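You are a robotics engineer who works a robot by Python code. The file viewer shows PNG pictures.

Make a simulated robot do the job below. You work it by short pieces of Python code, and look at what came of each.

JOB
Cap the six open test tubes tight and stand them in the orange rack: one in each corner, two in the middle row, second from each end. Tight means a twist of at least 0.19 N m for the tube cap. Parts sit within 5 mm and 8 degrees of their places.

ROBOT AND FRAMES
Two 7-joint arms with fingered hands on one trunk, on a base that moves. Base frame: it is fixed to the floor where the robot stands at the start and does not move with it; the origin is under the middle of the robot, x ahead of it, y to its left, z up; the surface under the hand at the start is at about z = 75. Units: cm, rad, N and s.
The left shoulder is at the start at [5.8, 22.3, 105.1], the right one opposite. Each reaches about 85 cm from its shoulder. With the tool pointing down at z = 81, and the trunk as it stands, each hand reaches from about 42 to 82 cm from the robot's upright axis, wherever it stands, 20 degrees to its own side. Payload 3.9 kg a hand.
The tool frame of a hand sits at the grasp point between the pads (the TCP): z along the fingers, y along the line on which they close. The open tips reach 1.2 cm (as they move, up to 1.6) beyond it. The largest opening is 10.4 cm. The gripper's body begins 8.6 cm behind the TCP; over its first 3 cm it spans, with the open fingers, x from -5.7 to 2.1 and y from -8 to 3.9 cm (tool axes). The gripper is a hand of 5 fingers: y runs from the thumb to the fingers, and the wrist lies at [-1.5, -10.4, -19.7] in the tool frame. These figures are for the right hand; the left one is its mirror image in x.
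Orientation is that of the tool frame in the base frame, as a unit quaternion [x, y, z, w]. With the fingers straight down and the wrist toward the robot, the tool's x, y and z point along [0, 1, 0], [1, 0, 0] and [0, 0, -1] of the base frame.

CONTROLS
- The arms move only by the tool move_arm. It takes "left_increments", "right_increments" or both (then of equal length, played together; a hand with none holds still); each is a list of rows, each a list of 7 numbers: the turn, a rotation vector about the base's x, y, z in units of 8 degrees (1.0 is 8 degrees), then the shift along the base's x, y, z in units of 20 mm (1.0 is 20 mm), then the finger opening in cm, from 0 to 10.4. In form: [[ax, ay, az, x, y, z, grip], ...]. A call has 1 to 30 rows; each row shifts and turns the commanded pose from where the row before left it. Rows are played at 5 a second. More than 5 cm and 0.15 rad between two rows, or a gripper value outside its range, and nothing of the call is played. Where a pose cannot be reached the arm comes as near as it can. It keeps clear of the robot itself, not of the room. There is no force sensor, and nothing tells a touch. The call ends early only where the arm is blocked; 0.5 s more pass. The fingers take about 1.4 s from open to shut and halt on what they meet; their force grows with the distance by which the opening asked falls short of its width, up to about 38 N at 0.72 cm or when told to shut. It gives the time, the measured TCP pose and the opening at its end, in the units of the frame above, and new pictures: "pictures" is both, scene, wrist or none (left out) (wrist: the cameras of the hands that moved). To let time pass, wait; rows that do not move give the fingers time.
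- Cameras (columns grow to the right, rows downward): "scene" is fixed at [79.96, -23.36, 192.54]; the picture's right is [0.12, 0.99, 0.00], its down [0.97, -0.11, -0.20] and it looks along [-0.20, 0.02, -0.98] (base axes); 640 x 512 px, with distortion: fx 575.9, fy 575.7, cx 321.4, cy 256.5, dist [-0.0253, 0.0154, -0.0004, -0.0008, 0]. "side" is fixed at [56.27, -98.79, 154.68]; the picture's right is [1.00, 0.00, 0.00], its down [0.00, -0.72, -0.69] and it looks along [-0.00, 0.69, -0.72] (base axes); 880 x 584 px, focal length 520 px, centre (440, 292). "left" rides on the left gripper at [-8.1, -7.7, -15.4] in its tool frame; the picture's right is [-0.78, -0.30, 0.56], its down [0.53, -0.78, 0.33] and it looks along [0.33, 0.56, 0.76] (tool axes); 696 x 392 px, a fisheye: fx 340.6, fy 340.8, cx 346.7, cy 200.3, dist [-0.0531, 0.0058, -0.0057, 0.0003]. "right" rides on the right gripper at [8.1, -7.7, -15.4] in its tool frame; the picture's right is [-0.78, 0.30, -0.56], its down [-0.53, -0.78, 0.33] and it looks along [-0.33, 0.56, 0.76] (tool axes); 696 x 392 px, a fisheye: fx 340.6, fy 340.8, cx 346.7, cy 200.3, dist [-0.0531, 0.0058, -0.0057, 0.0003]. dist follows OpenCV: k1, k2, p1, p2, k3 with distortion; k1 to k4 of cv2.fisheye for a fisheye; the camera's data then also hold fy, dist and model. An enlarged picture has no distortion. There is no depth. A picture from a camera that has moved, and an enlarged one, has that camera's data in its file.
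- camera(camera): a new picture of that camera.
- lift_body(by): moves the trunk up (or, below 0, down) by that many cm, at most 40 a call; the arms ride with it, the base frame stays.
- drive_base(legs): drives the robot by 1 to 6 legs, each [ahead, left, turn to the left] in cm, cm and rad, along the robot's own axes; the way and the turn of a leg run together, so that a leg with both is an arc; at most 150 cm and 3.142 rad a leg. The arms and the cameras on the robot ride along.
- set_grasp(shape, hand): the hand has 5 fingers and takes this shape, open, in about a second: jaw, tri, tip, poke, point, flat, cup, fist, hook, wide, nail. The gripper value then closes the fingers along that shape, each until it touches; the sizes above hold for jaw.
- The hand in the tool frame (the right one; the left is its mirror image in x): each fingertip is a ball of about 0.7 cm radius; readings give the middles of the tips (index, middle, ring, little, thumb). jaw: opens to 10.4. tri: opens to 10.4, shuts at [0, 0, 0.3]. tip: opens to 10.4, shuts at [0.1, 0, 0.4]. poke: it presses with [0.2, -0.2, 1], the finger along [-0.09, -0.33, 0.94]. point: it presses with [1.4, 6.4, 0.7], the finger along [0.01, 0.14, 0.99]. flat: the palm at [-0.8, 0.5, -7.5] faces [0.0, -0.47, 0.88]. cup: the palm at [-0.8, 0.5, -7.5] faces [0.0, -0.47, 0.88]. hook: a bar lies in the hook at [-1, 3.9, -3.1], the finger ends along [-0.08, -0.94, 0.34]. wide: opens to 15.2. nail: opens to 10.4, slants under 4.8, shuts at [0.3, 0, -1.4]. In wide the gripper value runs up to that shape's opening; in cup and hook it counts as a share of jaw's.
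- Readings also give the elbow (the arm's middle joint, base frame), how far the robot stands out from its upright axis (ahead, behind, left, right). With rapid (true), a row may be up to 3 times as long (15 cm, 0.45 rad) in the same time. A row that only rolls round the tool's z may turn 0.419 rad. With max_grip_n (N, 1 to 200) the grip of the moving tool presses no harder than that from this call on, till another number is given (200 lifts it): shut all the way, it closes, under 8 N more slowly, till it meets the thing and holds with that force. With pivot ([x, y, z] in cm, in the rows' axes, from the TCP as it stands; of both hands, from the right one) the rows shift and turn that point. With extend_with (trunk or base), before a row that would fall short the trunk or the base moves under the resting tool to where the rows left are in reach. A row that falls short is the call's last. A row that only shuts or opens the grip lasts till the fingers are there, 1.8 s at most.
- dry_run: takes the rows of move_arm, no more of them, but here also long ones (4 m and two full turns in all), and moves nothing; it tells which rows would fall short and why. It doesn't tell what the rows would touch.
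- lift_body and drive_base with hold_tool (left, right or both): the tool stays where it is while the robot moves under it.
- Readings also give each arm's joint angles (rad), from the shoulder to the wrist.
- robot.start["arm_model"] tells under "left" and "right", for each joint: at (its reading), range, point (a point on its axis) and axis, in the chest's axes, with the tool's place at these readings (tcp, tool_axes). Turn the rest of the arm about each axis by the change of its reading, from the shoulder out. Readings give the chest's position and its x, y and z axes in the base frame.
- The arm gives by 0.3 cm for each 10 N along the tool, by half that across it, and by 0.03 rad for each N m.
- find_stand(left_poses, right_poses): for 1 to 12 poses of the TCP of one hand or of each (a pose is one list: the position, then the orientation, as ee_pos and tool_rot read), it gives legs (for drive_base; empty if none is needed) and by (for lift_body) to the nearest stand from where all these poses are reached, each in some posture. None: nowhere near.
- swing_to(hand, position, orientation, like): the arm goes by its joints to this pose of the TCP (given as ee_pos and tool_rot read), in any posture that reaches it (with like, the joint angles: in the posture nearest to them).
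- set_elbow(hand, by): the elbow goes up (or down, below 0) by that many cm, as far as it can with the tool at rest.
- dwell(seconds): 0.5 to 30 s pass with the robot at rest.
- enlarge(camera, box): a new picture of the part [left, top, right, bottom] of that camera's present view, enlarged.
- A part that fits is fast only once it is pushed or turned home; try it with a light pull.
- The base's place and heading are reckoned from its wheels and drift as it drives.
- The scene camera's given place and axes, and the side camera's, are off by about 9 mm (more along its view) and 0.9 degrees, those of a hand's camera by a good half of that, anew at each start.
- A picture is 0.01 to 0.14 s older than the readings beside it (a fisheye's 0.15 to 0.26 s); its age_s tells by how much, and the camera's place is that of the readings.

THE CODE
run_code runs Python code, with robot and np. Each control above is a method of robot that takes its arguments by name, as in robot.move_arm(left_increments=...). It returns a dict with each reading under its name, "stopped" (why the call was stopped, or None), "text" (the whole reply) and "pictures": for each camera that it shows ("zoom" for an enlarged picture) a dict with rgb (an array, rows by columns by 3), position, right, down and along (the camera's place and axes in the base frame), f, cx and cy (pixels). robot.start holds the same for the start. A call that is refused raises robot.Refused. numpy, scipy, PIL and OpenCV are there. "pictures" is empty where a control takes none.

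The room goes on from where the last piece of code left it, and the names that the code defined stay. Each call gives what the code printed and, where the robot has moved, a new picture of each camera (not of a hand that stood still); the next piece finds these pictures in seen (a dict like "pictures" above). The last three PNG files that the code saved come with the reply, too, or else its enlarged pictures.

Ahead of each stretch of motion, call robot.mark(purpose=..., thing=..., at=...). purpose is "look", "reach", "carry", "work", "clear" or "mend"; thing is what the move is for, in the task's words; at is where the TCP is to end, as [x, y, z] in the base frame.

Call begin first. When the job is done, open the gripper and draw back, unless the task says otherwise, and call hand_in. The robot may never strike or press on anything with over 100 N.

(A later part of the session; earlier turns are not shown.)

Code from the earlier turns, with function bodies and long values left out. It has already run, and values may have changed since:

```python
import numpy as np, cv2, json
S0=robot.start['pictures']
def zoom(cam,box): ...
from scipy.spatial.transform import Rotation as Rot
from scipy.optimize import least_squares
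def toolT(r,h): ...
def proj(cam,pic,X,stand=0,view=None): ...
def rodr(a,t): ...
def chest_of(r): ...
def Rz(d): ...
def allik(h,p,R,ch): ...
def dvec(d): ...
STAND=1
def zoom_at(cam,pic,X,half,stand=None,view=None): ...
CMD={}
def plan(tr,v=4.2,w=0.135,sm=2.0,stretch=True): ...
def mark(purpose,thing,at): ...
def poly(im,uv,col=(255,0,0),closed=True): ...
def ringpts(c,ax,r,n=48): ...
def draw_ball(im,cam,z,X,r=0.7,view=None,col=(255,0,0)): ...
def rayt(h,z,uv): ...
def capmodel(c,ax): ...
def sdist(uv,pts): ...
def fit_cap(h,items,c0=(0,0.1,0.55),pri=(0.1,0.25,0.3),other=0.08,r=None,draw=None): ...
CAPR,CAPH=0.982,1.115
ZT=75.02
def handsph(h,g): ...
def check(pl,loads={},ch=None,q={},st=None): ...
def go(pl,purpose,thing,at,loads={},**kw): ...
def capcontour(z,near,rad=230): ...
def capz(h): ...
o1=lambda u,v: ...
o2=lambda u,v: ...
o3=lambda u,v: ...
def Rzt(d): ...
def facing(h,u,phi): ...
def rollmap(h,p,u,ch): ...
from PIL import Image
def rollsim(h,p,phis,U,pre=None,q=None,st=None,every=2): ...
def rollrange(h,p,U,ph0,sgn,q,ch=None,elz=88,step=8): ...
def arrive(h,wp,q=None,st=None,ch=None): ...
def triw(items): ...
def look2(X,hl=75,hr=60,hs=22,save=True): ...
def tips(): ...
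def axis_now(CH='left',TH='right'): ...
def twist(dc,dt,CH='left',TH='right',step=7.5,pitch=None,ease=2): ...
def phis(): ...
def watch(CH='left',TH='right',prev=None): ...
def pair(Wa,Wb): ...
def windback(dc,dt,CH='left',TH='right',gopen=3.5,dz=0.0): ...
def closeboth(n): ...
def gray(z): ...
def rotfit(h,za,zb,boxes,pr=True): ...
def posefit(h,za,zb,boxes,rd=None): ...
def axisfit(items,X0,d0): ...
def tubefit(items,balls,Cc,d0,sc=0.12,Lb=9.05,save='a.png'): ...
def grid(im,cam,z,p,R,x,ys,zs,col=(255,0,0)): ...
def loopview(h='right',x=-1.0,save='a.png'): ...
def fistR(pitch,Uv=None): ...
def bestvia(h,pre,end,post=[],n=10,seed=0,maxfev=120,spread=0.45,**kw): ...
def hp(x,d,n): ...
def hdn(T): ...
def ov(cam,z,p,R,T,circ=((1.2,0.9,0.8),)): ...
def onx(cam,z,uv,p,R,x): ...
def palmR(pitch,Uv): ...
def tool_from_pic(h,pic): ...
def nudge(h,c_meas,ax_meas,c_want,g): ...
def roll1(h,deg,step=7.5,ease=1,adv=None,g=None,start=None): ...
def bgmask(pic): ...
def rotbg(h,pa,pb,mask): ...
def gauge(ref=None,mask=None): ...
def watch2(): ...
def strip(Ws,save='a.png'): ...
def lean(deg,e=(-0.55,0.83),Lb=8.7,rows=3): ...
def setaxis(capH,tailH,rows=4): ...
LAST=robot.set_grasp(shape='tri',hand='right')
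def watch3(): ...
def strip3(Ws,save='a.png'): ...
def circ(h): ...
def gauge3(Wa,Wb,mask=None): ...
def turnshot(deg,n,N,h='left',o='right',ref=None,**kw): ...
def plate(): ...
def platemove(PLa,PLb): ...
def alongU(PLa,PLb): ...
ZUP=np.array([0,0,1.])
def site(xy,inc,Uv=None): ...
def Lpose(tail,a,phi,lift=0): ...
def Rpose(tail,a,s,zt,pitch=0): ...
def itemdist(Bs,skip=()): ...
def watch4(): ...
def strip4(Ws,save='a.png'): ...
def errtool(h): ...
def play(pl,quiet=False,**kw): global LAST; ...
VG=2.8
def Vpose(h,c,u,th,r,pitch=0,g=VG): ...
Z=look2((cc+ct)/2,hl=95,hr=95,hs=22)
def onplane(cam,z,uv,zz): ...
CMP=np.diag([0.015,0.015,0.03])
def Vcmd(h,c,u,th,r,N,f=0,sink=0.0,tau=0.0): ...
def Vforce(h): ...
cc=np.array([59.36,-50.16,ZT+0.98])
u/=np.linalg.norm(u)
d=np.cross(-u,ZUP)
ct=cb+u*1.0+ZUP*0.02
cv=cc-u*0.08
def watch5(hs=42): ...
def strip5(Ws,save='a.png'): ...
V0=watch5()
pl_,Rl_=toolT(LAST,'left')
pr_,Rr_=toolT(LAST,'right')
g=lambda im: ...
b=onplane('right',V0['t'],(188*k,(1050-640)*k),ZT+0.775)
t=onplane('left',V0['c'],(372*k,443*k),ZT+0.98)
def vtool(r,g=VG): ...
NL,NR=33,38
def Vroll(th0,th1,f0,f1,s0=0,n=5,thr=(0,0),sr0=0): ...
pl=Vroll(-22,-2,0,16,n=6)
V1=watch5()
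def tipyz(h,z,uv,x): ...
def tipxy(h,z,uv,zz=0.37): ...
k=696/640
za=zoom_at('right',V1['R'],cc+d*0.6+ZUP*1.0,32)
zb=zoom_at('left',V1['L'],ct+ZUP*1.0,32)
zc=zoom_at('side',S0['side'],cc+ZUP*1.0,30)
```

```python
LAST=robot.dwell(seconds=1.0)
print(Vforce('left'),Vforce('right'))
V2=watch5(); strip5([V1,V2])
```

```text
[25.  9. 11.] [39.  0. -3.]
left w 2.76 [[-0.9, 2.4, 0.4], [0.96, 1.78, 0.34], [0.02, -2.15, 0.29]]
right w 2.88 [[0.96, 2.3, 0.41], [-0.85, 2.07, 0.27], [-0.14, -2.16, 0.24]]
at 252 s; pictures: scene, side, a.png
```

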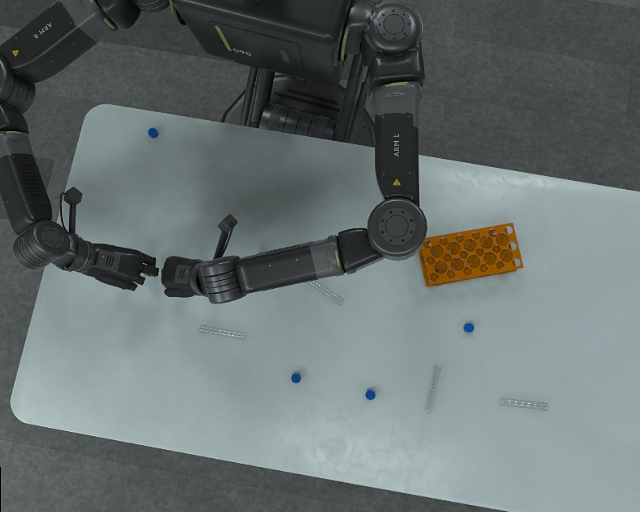

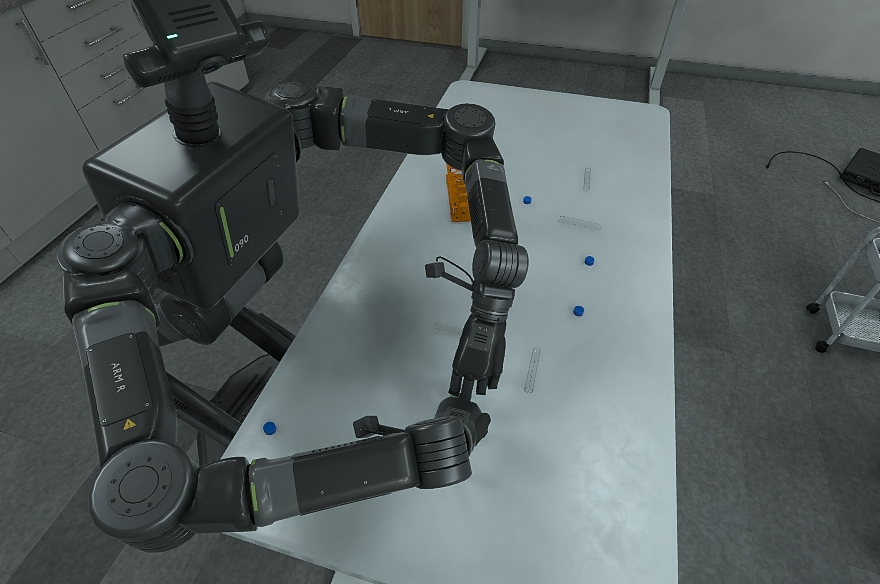

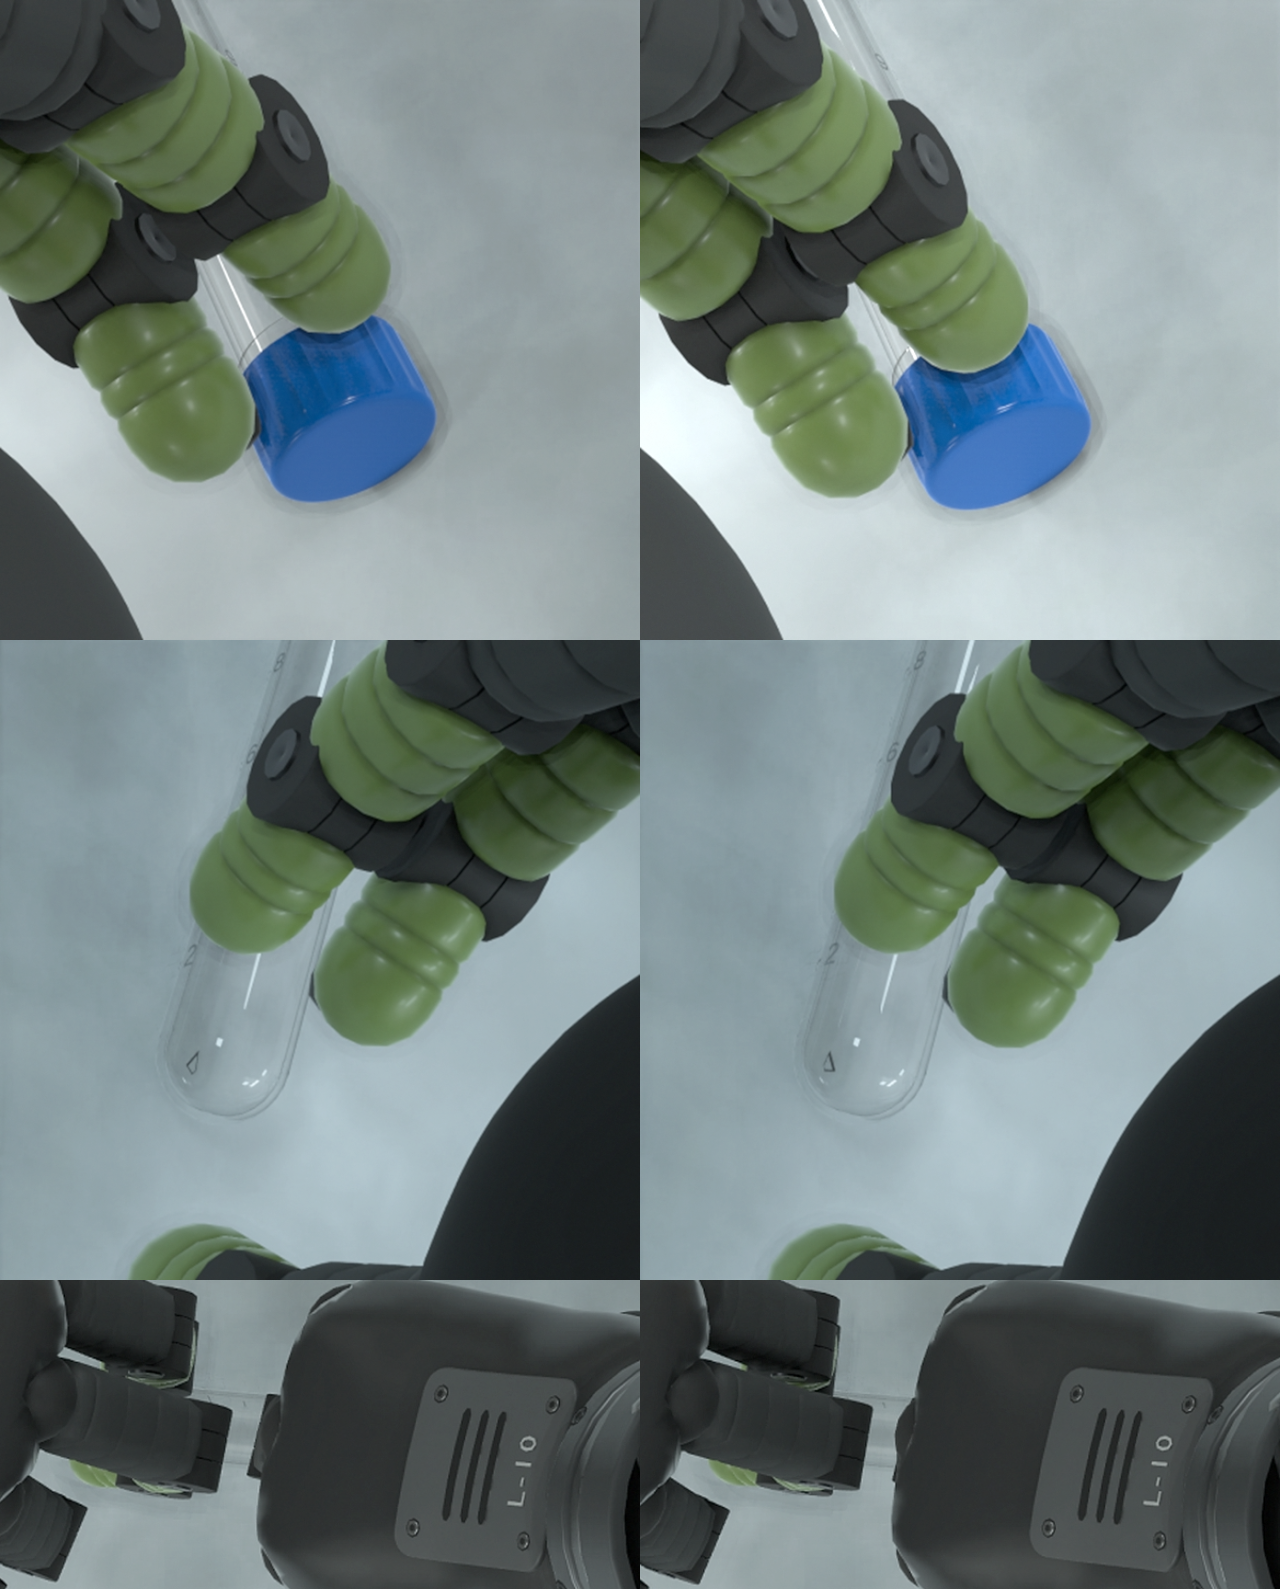

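```python
k=696/640
t=onplane('left',V2['c'],(366*k,458*k),ZT+0.98); b=onplane('right',V2['t'],((866-640)*k,(1054-640)*k),ZT+0.775)
t0=onplane('left',V0['c'],(372*k,443*k),ZT+0.98)
print(t,b,t0)
un=t-b; un[2]=0; print(np.linalg.norm(un),np.degrees(np.arctan2(un[1],un[0]))); un/=np.linalg.norm(un)
cc=t-un*0.56; cv=cc+un*0.1
uR=u.copy(); 
def Vc(h,c,uu,th,r,N,f=0,tau=0):
    return Vcmd(h,c,uu,th,r,N,f,tau=tau)
p,R=toolT(LAST,'left'); pL,RL=Vpose('left',cv,un,-20,0.98)
wl=[(p+ZUP*0.3,R,VG,2),(p+ZUP*0.9,None,VG,1),(pL-RL[:,2]*0.7,RL,VG,3),(pL,RL,VG,2),Vcmd('left',cv,un,-20,0.98,30,f=4)+(3,)]
pl=plan({'left':wl},sm=1.0); Bs=check(pl)
go(pl,'work','tube cap',pL,max_grip_n=200)
print(Vforce('left'),Vforce('right'))
V3=watch5(); strip5([V2,V3])
```

```text
[ 59.24 -49.46  76.  ] [ 57.54 -58.62  75.8 ] [ 59.24 -49.67  76.  ]
9.316798768327152 79.4873560459651
left: arm-table 15.7 hand-table 0.5 rack 15.4(row 12) joint margin 0.69(j2) maxdq 0.09 ikerr 0.000 end q [ 1.57  0.29 -1.61  1.18  2.08 -1.04 -0.56] elbow [ 60. -11. 100.]
left-right clearance [0.8 0.8 1.  1.  1.2 1.4 1.8 2.  1.8 1.7 1.5 1.5 1.4]
rows 12 | every row is in reach
left t=254.9 pos [ 60.11 -47.83  77.73] err [0.1  0.1  0.71] rot err [-0.02  0.    0.01] grip 2.73
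[25. -3. -8.] [ 36.  -5. -13.]
left w 2.73 [[-0.83, 2.01, 0.39], [0.91, 1.8, 0.17], [0.02, -2.15, 0.29]]
right w 2.61 [[0.77, 2.1, 0.54], [-0.9, 2.03, 0.43], [-0.14, -2.16, 0.24]]
at 255 s; pictures: scene, left, side, a.png
```

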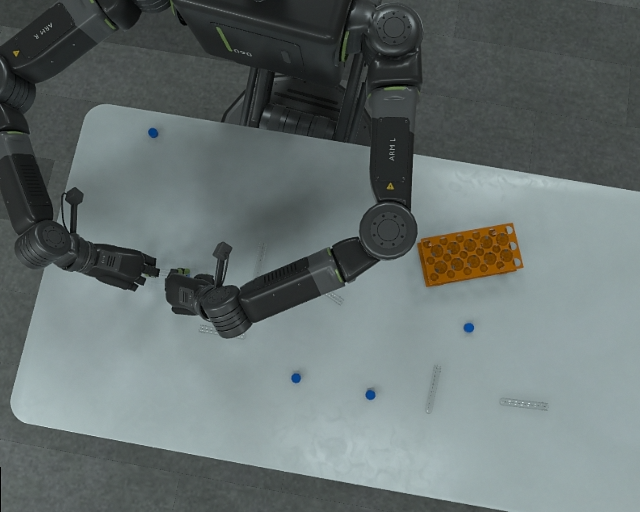

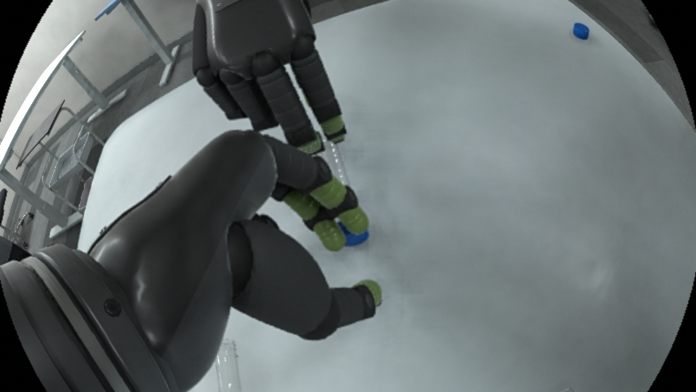

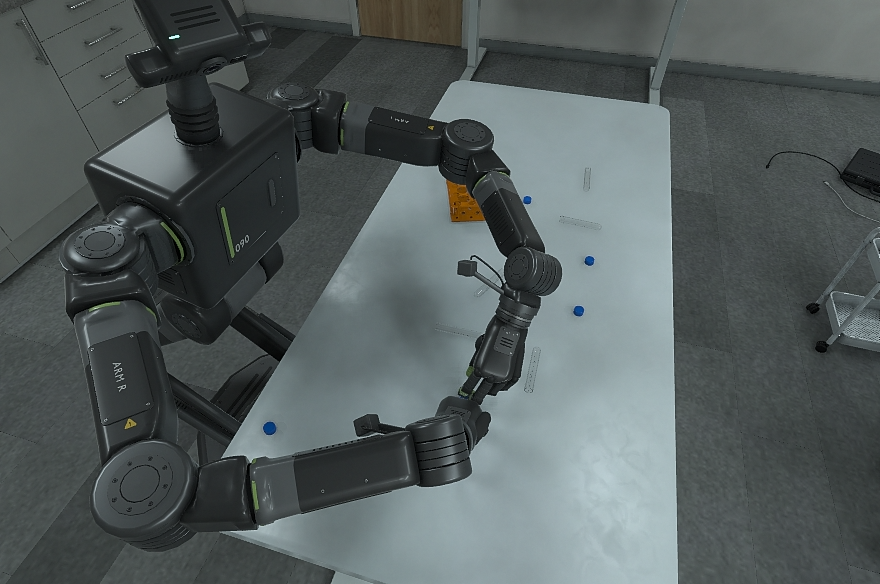

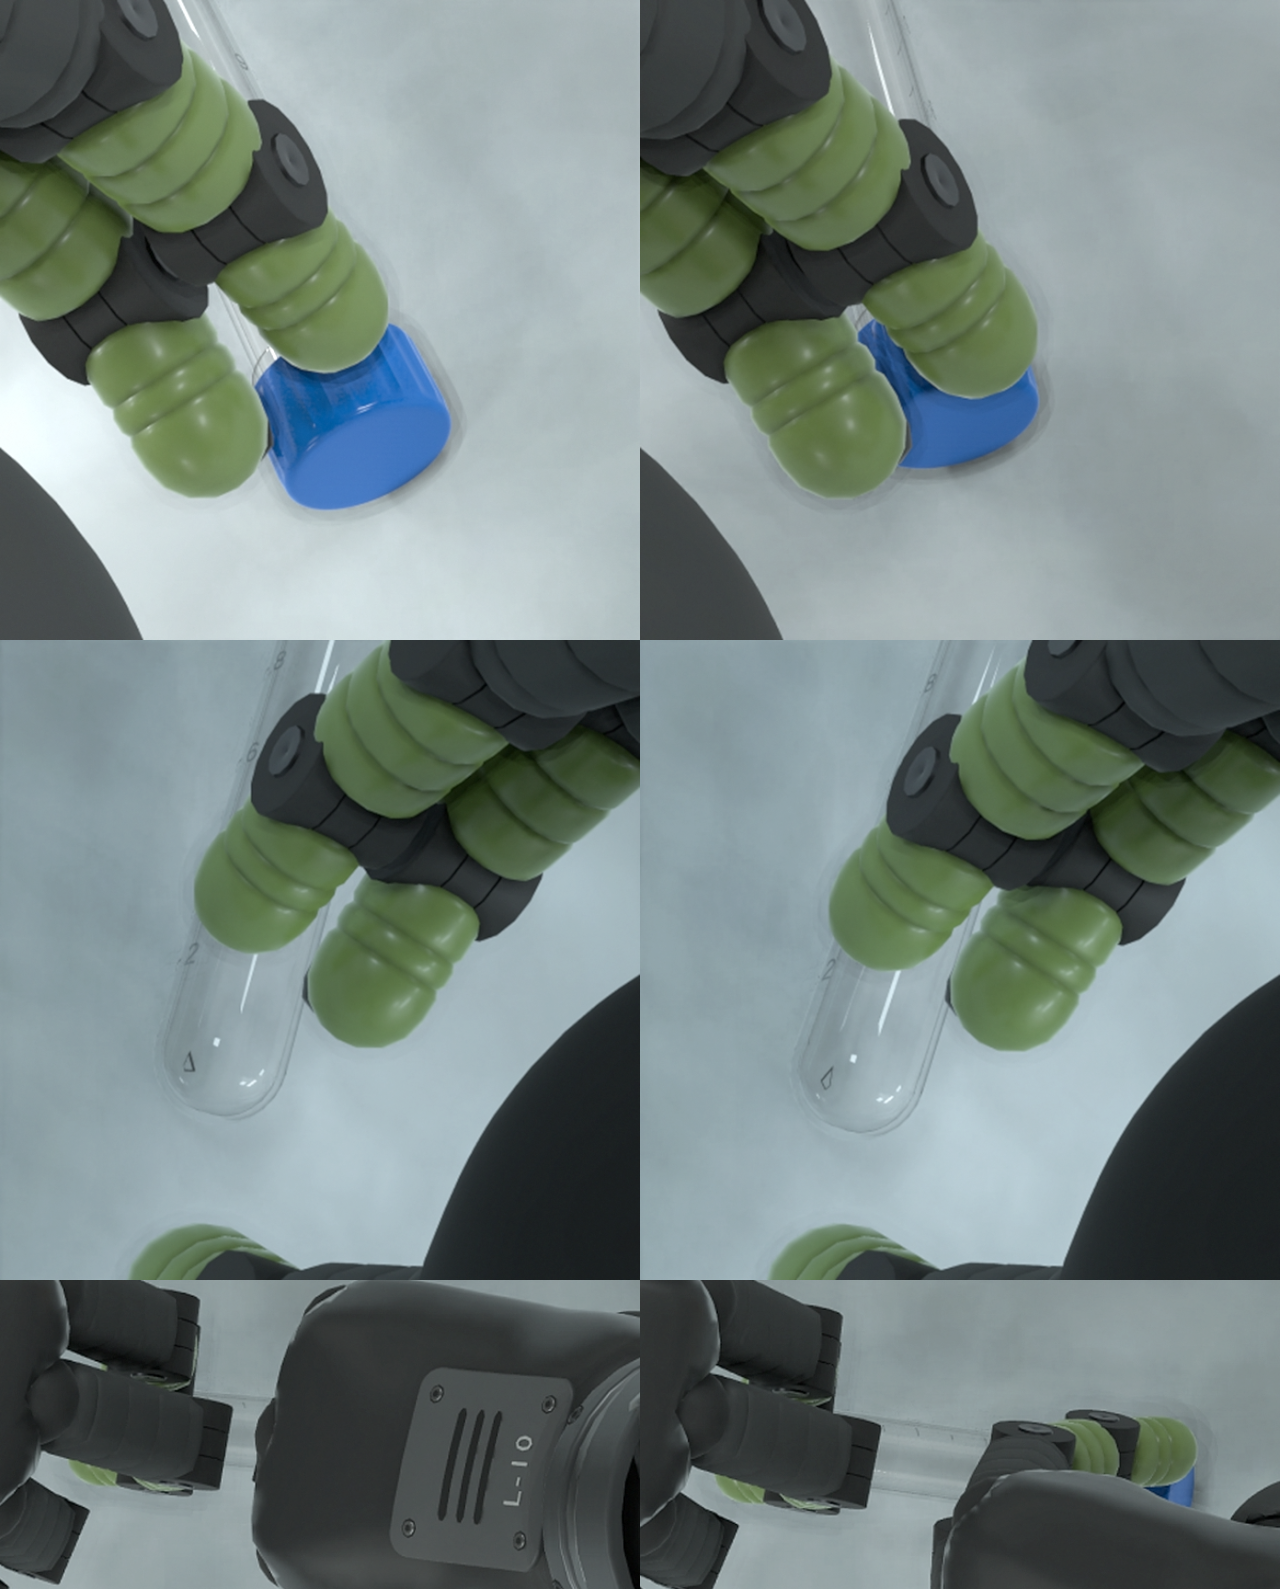

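```python
pl_,Rl_=toolT(LAST,'left')
c_,a_,ims=(None,)*3
def capfit_lying(h,z,c0,uu):
    """cap lying on the table: fit xy and yaw in camera h"""
    cc_=capcontour(z,proj(h,z,c0[None],STAND)[0]); pts,fr=cc_[0],cc_[1]
    def un(x): return np.r_[c0[:2]+x[:2],ZT+0.975],Rz(x[2])@uu
    def f(x):
        c,a=un(x); d_=sdist(proj(h,z,capmodel(c,a),STAND),pts)+0.5; return np.r_[np.where(fr,d_,np.maximum(d_,0))/2,x[:2]/0.5,x[2]/4]
    s=least_squares(f,np.zeros(3),loss='soft_l1',x_scale=[.1,.1,1]); c,a=un(s.x); im=z['rgb'].copy()
    poly(im,proj(h,z,ringpts(c+a*(CAPH/2-0.02),a,CAPR-0.03),STAND)); poly(im,proj(h,z,ringpts(c-a*CAPH/2,a,CAPR),STAND),(255,255,0)); print(h,'cap',c,'dir %.1f'%np.degrees(np.arctan2(a[1],a[0])),'cost %.1f'%s.cost); return c,a,im
za=zoom_at('right',V3['R'],cc+ZUP*0.7,32)
c1,a1,im1=capfit_lying('left',V3['c'],cc-un*0.3-d*0.3,Rz(-3)@un); c2,a2,im2=capfit_lying('right',za,cc-un*0.3-d*0.3,Rz(-3)@un)
print(Rl_.T@(c1-pl_),Rl_.T@(c2-pl_))
Image.fromarray(np.hstack([g(im1),g(im2)])).save('a.png')
```

```text
left cap [ 59.58 -50.17  75.99] dir 75.0 cost 136.3
right cap [ 59.76 -50.15  75.99] dir 77.7 cost 2147.2
[0.48 2.4  1.67] [0.65 2.34 1.61]
at 255 s; pictures: a.png
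```

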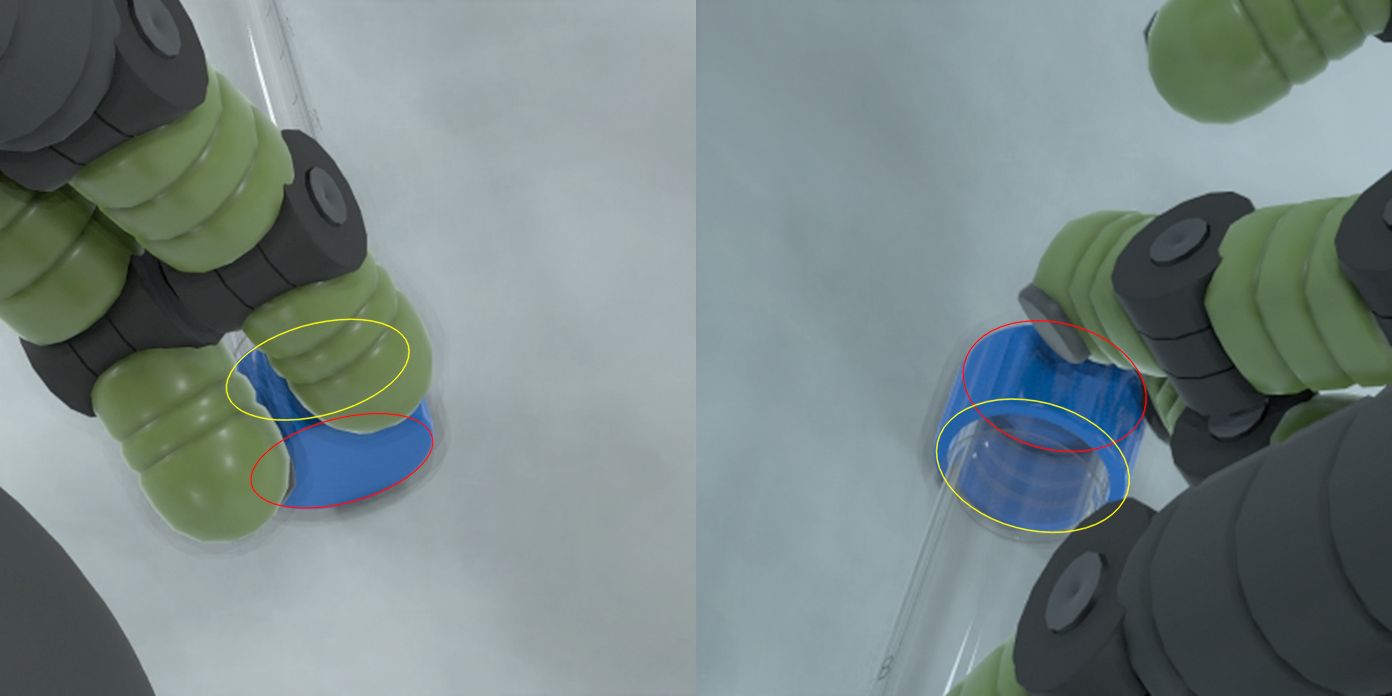

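```python
cc=c1*0.75+c2*0.25; cc[2]=ZT+0.98; un=dvec(75.5); cv=cc-un*0.08
p,R=toolT(LAST,'left'); pL,RL=Vpose('left',cv,un,-20,0.98)
wl=[(p+ZUP*0.55,R,VG,3),(pL-RL[:,2]*0.3,RL,VG,2),(pL,RL,VG,1),Vcmd('left',cv,un,-20,0.98,30,f=0)+(3,)]
pl=plan({'left':wl},sm=1.0); Bs=check(pl)
mark('work','tube cap',pL); play(pl)
print(Vforce('left'),Vforce('right'))
V4=watch5(); strip5([V3,V4])
c1,a1,im1=capfit_lying('left',V4['c'],cc,un); pl_,Rl_=toolT(LAST,'left'); print(Rl_.T@(c1-pl_))
```

```text
left: arm-table 15.7 hand-table 0.5 rack 15.4(row 0) joint margin 0.64(j2) maxdq 0.07 ikerr 0.000 end q [ 1.57  0.24 -1.59  1.08  2.11 -1.12 -0.66] elbow [ 59. -13.  99.]
left-right clearance [1.4 1.5 1.6 1.8 1.9 1.8 1.6 1.5 1.4 1.3 1.3]
left t=257.7 pos [ 60.61 -48.45  77.76] err [-0.04 -0.1   0.72] rot err [-0.02  0.    0.01] grip 2.93
[27. -8.  8.] [ 36.   9. -13.]
left w 2.93 [[-0.93, 1.8, 0.34], [0.97, 2.39, 0.42], [0.02, -2.15, 0.29]]
right w 2.80 [[0.9, 2.07, 0.44], [-0.85, 2.21, 0.29], [-0.14, -2.16, 0.24]]
left cap [ 59.57 -50.02  75.99] dir 75.5 cost 4.7
[0.   1.78 1.87]
at 258 s; pictures: scene, left, side, a.png
```

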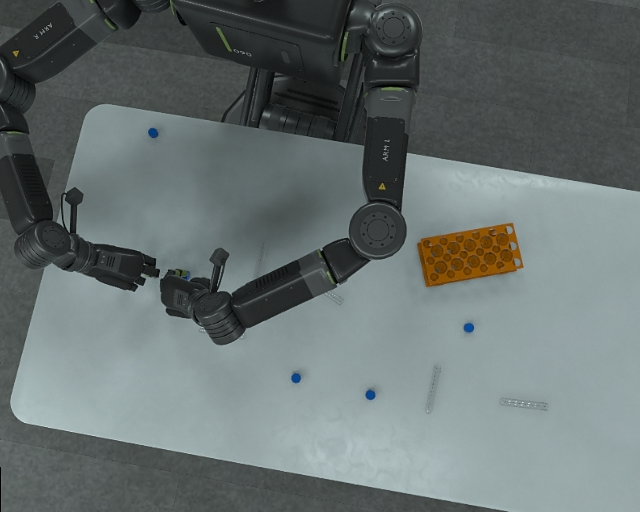

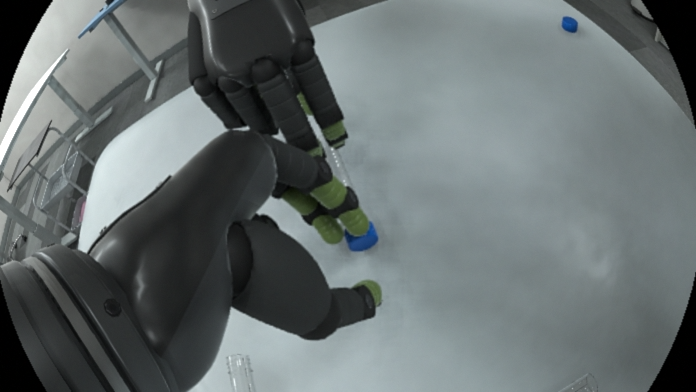

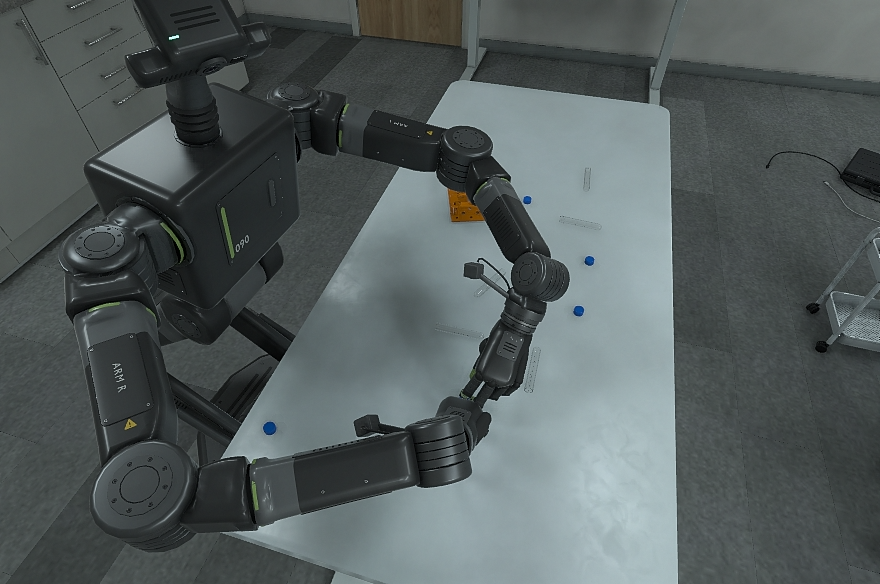

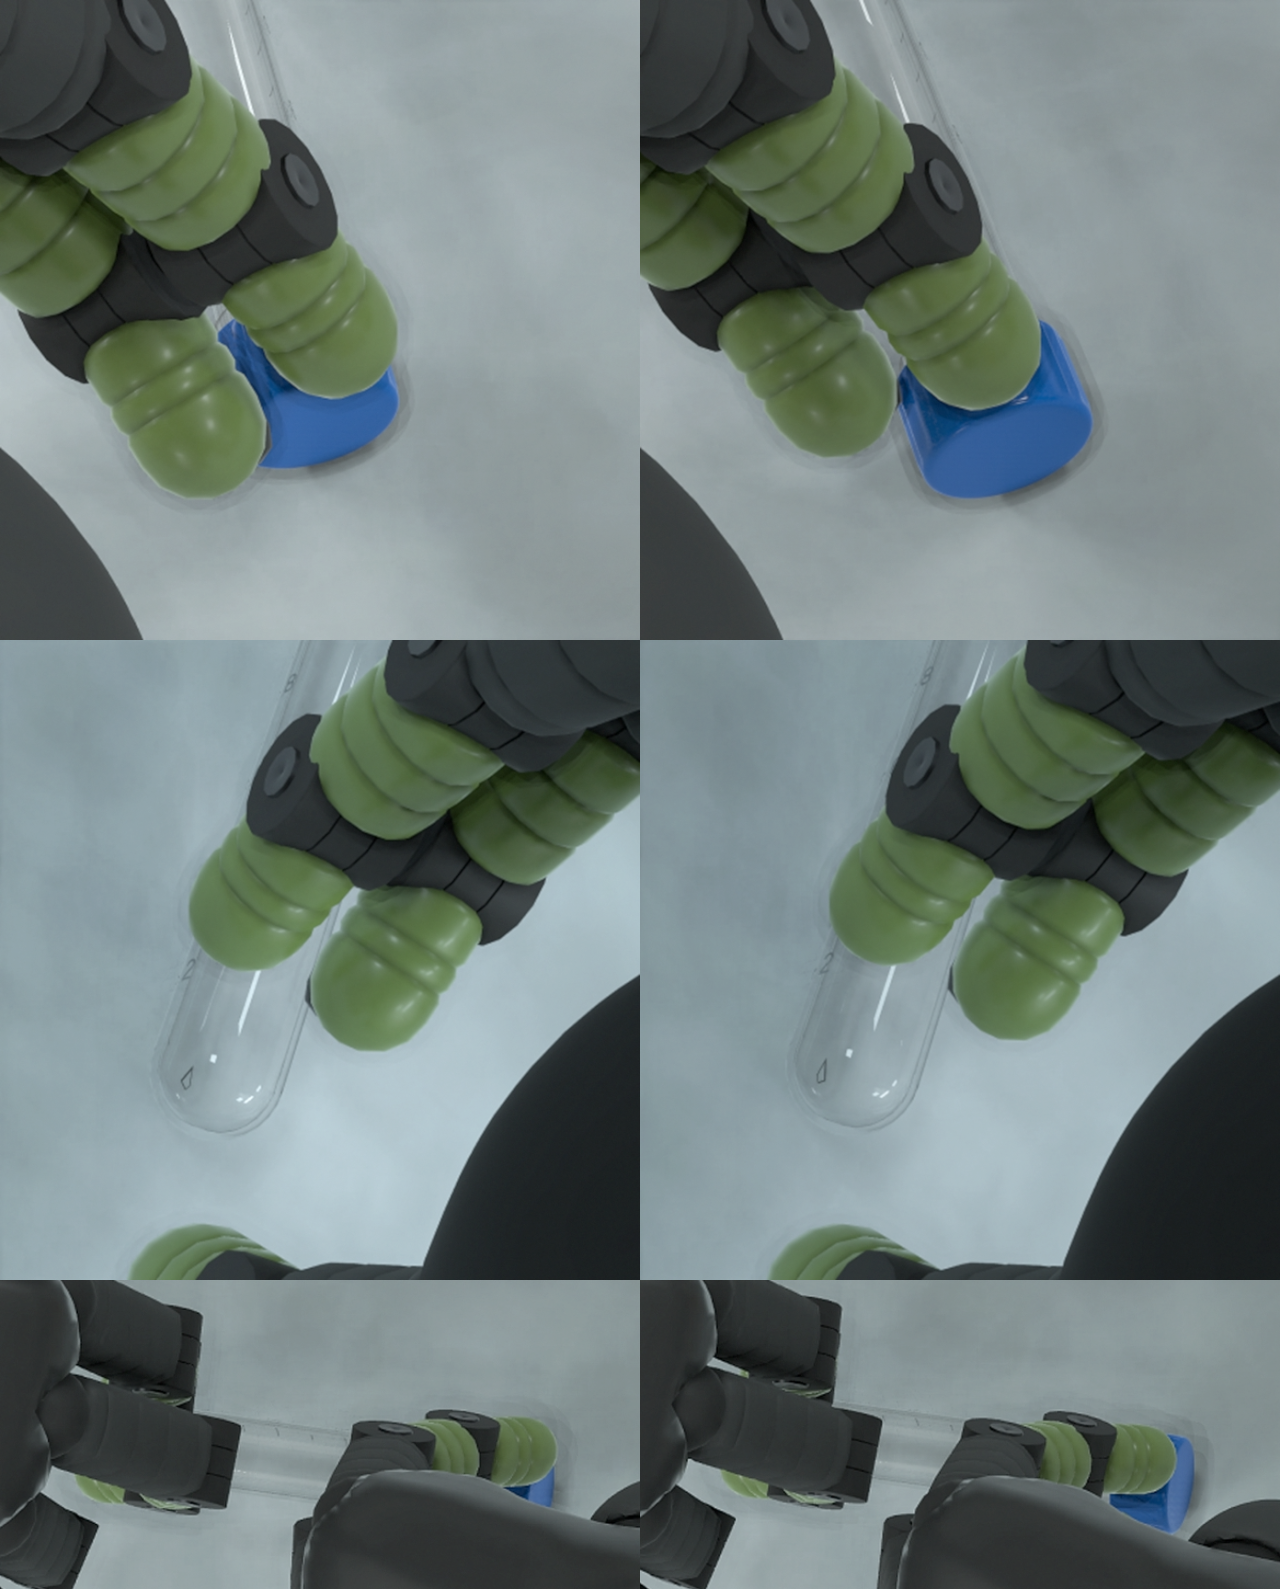

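```python
TG=0.3
def Tpose(h,c,u,th,zc):
    """nearly shut pads as a V across the axis; natural pose (tool x along u)"""
    z=-ZUP; R=np.c_[u,np.cross(z,u),z]; R=rodr(-u,np.radians(th))@R
    return c-R@np.array([0,-0.05,zc]),R
def Tcmd(h,c,u,th,zc,N,f=0,tau=0):
    d=np.cross(-u,ZUP); p,R=Tpose(h,c,u,th,zc); F=-ZUP*N+d*f; M=np.cross((c-p)/100,F)-u*tau
    return p+R@CMP@R.T@F,Rot.from_rotvec(0.03*M).as_matrix()@R,TG
cc=c1.copy(); cc[2]=ZT+0.98; un=dvec(75.3)
for thL in(-15,-5,5,15,25):
    row=[]
    for thR in(10,0,-10,-20,-30):
        pL,RL=Tpose('left',cc,un,thL,1.45); pR,RR=Vpose('right',ct,u,thR,0.775)
        a=handsph('left',TG); b=handsph('right',VG); A_=pL+a[:,:3]@RL.T; B_=pR+b[:,:3]@RR.T
        row.append((np.linalg.norm(A_[:,None]-B_[None],axis=2)-a[:,None,3]-b[None,:,3]).min())
    o=allik('left',pL,RL,chest_of(LAST)); Q,mar,el=o; m=np.where(el[None,:,2]>90,np.nan_to_num(mar[:,0],nan=-9),-9); i,k_=np.unravel_index(m.argmax(),m.shape)
    print(thL,np.round(row,1),'m %.2f'%m[i,k_],Q[i,0,k_].round(2),el[k_].round(0))
```

```text
-15 [2.  2.6 3.3 2.8 2.5] m 0.50 [ 1.65  0.1  -1.63  1.44  1.1  -1.46  1.52] [ 59. -17. 102.]
-5 [2.5 3.3 2.8 2.5 2.4] m 0.51 [ 1.68  0.1  -1.72  1.57  0.95 -1.46  1.69] [ 59. -17. 103.]
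5 [3.3 2.8 2.5 2.4 2.4] m 0.48 [ 1.71  0.08 -1.81  1.67  0.8  -1.5   1.86] [ 58. -18. 104.]
15 [2.8 2.5 2.3 2.4 2.7] m 0.43 [ 1.73  0.04 -1.92  1.74  0.64 -1.58  2.01] [ 58. -19. 104.]
25 [2.4 2.3 2.4 2.6 3. ] m 0.35 [ 1.79 -0.06 -2.08  1.78  0.56 -1.64  2.21] [ 57. -22. 106.]
at 258 s; pictures: none, as the robot has not moved
```

```python
p,R=toolT(LAST,'left'); pL,RL=Tpose('left',cc,un,-15,1.69)
Rm=Rot.from_rotvec(Rot.from_matrix(RL@R.T).as_rotvec()/2).as_matrix()@R
wl=[(p+ZUP*1.2,R,VG,2),((p+pL)/2+ZUP*2.2+un*1.0,Rm,1.4),(pL-RL[:,2]*1.0,RL,TG)]
pl=plan({'left':wl},sm=1.5); Bs=check(pl)
go(pl,'work','tube cap',pL)
print(Vforce('right'))
def watch6():
    o={'L':robot.camera(camera='left')['pictures']['left'],'R':robot.camera(camera='right')['pictures']['right'],'rd':LAST}
    o['c']=zoom('left',[305,195,415,305]); o['t']=zoom('right',[305,175,415,285]); o['c2']=zoom('right',[335,112,405,182]); o['scene']=zoom_at('scene',S0['scene'],(cc+ct)/2,26); tips(); return o
def strip6(Ws,save='a.png'):
    g=lambda im:np.clip((im/255.)**0.8*255,0,255).astype(np.uint8); w=min(520,1560//len(Ws))
    rs=lambda im:cv2.resize(g(im),(w,int(round(im.shape[0]*w/im.shape[1]))),interpolation=cv2.INTER_AREA)
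    Image.fromarray(np.vstack([np.hstack([rs(W[k]['rgb']) for W in Ws]) for k in('c','c2','t')])).save(save)
V5=watch6(); strip6([V5])
c1,a1,im1=capfit_lying('left',V5['c'],cc,un); pl_,Rl_=toolT(LAST,'left'); print(Rl_.T@(c1-pl_))
```

```text
left: arm-table 15.8 hand-table 0.6 rack 15.8(row 0) joint margin 0.40(j2) maxdq 0.24 ikerr 0.000 end q [ 2.01  0.   -2.09  1.43  1.52 -1.1   1.6 ] elbow [ 57. -20. 113.]
left-right clearance [1.3 1.3 1.6 1.9 2.2 2.3 2.5 2.8 3.1 3.3 3.1 3.1 3.1 3.1 3.2 3.2]
rows 15 | every row is in reach
left t=261.4 pos [ 60.21 -49.97  78.5 ] err [-0.08  0.24 -0.09] rot err [-0.   -0.    0.01] grip 0.39
[ 36.  13. -16.]
left w 0.39 [[-0.9, 0.74, 0.42], [0.87, 0.94, 0.47], [-0.05, -0.86, 0.32]]
right w 2.79 [[0.9, 2.07, 0.44], [-0.93, 2.05, 0.36], [-0.14, -2.16, 0.24]]
left cap [ 59.74 -49.97  75.99] dir 73.3 cost 1445.2
[-0.11  0.2   2.54]
at 262 s; pictures: scene, left, side, a.png
```

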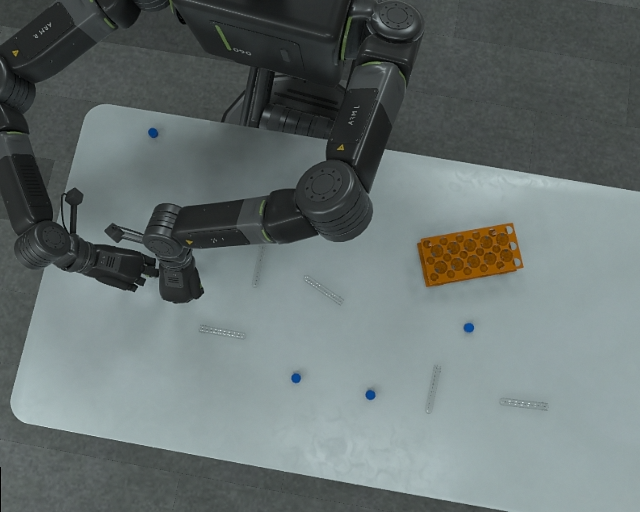

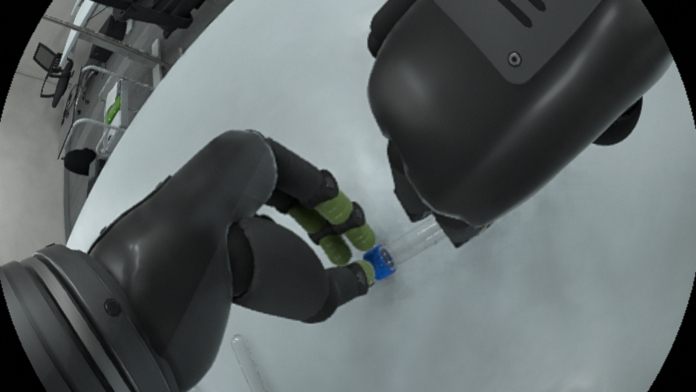

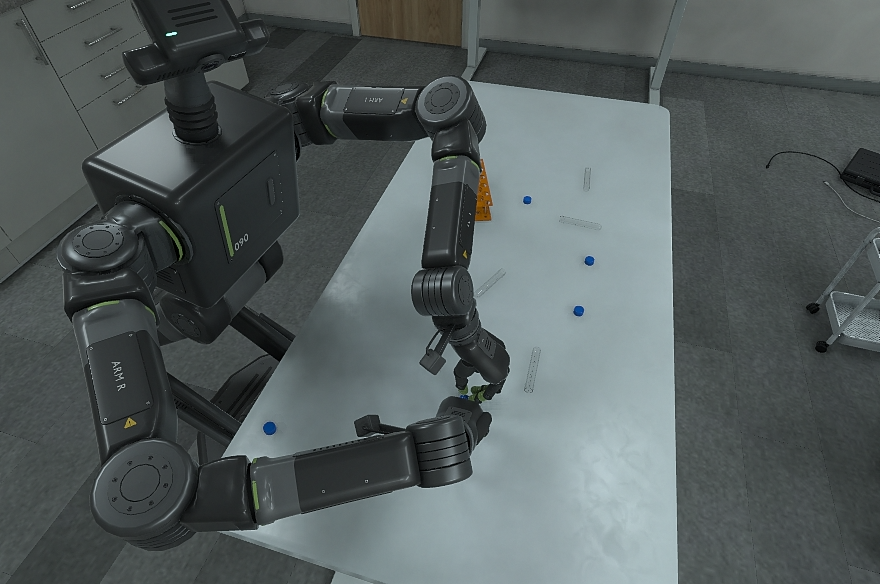

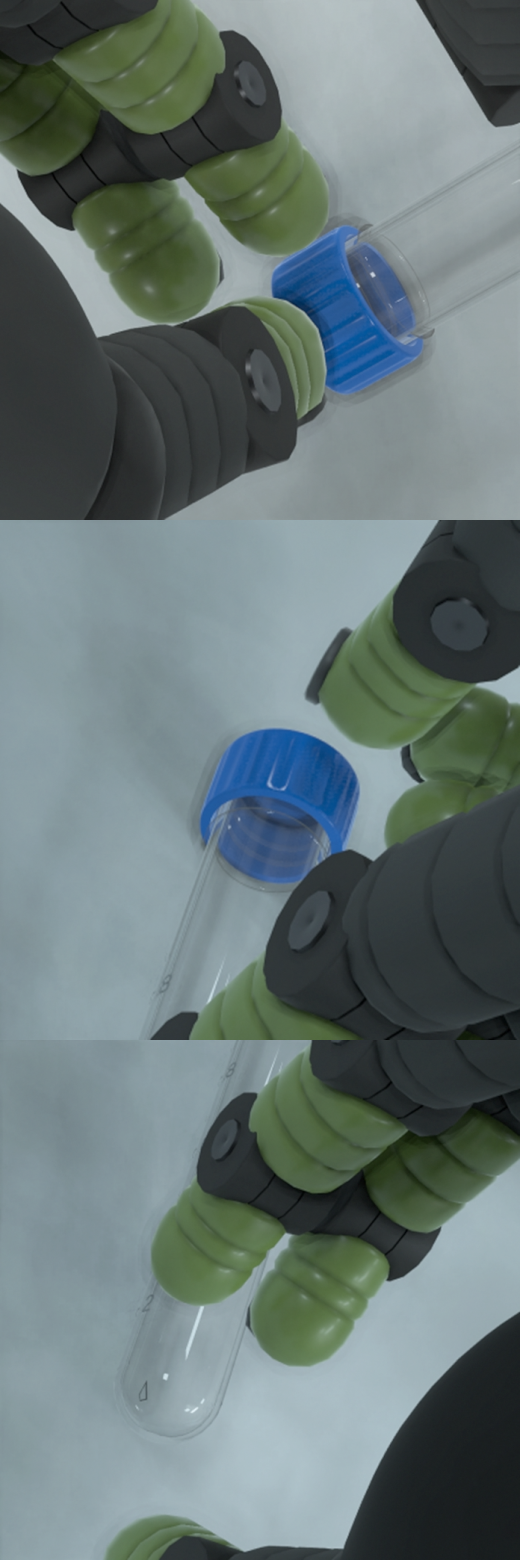

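```python
def capfit_lying(h,z,c0,uu,pr=True):
    cc_=capcontour(z,proj(h,z,c0[None],STAND)[0]); pts,fr=cc_[0],cc_[1]
    from scipy.spatial import ConvexHull
    H=ConvexHull(pts); keep=(pts@H.equations[:,:2].T+H.equations[:,2]).max(1)>-1.5; pts=pts[keep]; fr=fr[keep]
    def un(x): return np.r_[c0[:2]+x[:2],ZT+0.975],Rz(x[2])@uu
    def f(x):
        c,a=un(x); d_=sdist(proj(h,z,capmodel(c,a),STAND),pts)+0.5; return np.r_[np.where(fr,d_,np.maximum(d_,0))/2,x[:2]/0.5,x[2]/2]
    s=least_squares(f,np.zeros(3),loss='cauchy',x_scale=[.1,.1,1]); c,a=un(s.x); im=z['rgb'].copy()
    poly(im,proj(h,z,ringpts(c+a*(CAPH/2-0.02),a,CAPR-0.03),STAND)); poly(im,proj(h,z,ringpts(c-a*CAPH/2,a,CAPR),STAND),(255,255,0))
    if pr: print(h,'cap',c,'dir %.1f'%np.degrees(np.arctan2(a[1],a[0])),'cost %.1f'%s.cost)
    return c,a,im
c1,a1,im1=capfit_lying('left',V5['c'],cc,un); c2,a2,im2=capfit_lying('right',V5['c2'],cc,un)
print(Rl_.T@(c1-pl_),Rl_.T@(c2-pl_))
T=np.array(LAST['left_fingertips'])
for i in(0,1,4): draw_ball(im2,'right',V5['c2'],pl_+Rl_@T[i],0.7); draw_ball(im1,'left',V5['c'],pl_+Rl_@T[i],0.7)
Image.fromarray(np.hstack([g(im1),g(im2)])).save('a.png')
```

```text
left cap [ 59.67 -50.21  75.99] dir 76.4 cost 30.0
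right cap [ 59.86 -50.29  75.99] dir 75.3 cost 47.1
[-0.37  0.19  2.54] [-0.4   0.39  2.49]
at 262 s; pictures: a.png
```

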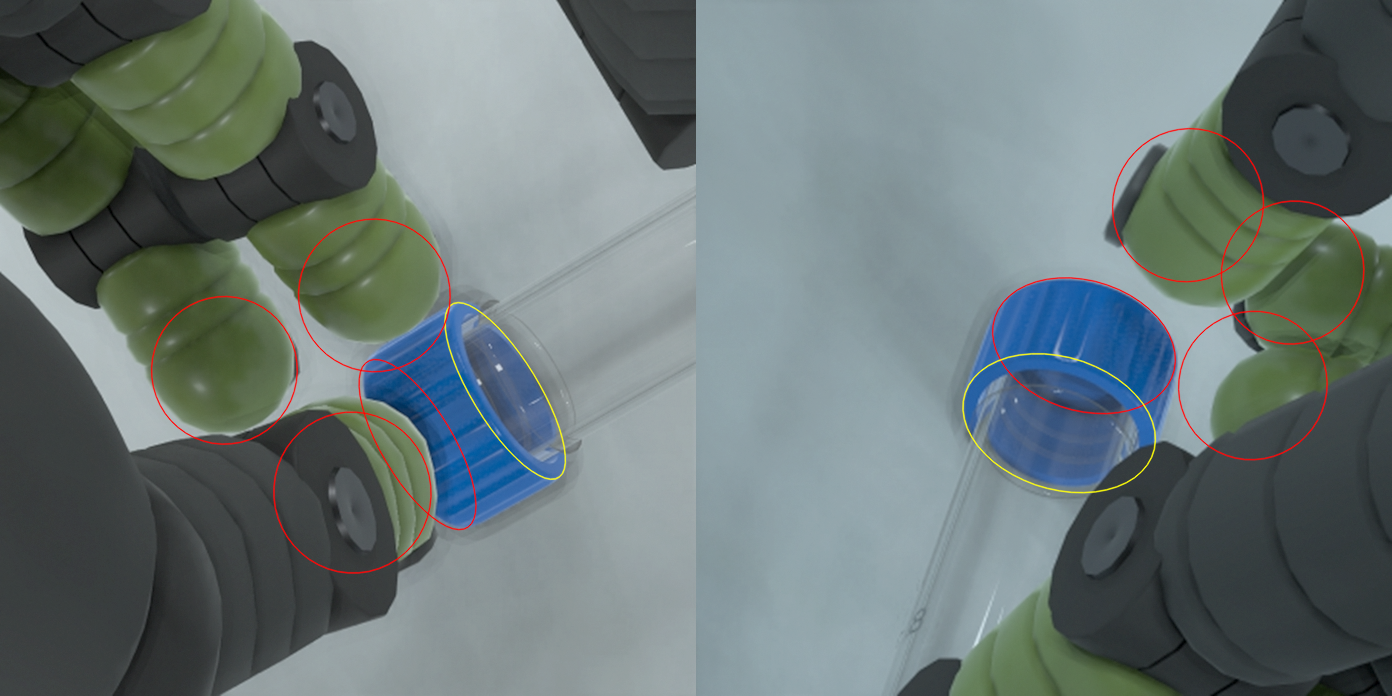

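```python
p,R=CMD['left']; cc=p+R@np.array([-0.27,0.25,2.63]); print(cc); cc[2]=ZT+0.98
pL,RL=Tpose('left',cc,un,-15,1.69)
wl=[(pL-RL[:,2]*0.3,RL,TG,2),(pL,RL,TG,1),Tcmd('left',cc,un,-15,1.45,26,f=2)+(4,)]
pl=plan({'left':wl},sm=1.0)
mark('work','tube cap',pL); play(pl)
print(Vforce('left'),Vforce('right'))
V6=watch6(); strip6([V5,V6])
```

```text
[ 59.8  -50.36  75.98]
left t=263.9 pos [ 59.92 -50.51  77.35] err [-0.16 -0.08  0.72] rot err [-0.01  0.    0.  ] grip 0.35
[ 27. -14.   8.] [ 37.  -0. -24.]
left w 0.35 [[-0.76, 0.85, 0.38], [0.88, 0.93, 0.42], [0.04, -1.1, 0.39]]
right w 2.79 [[0.81, 2.03, 0.41], [-0.92, 2.11, 0.3], [-0.14, -2.16, 0.24]]
at 264 s; pictures: scene, left, side, a.png
```

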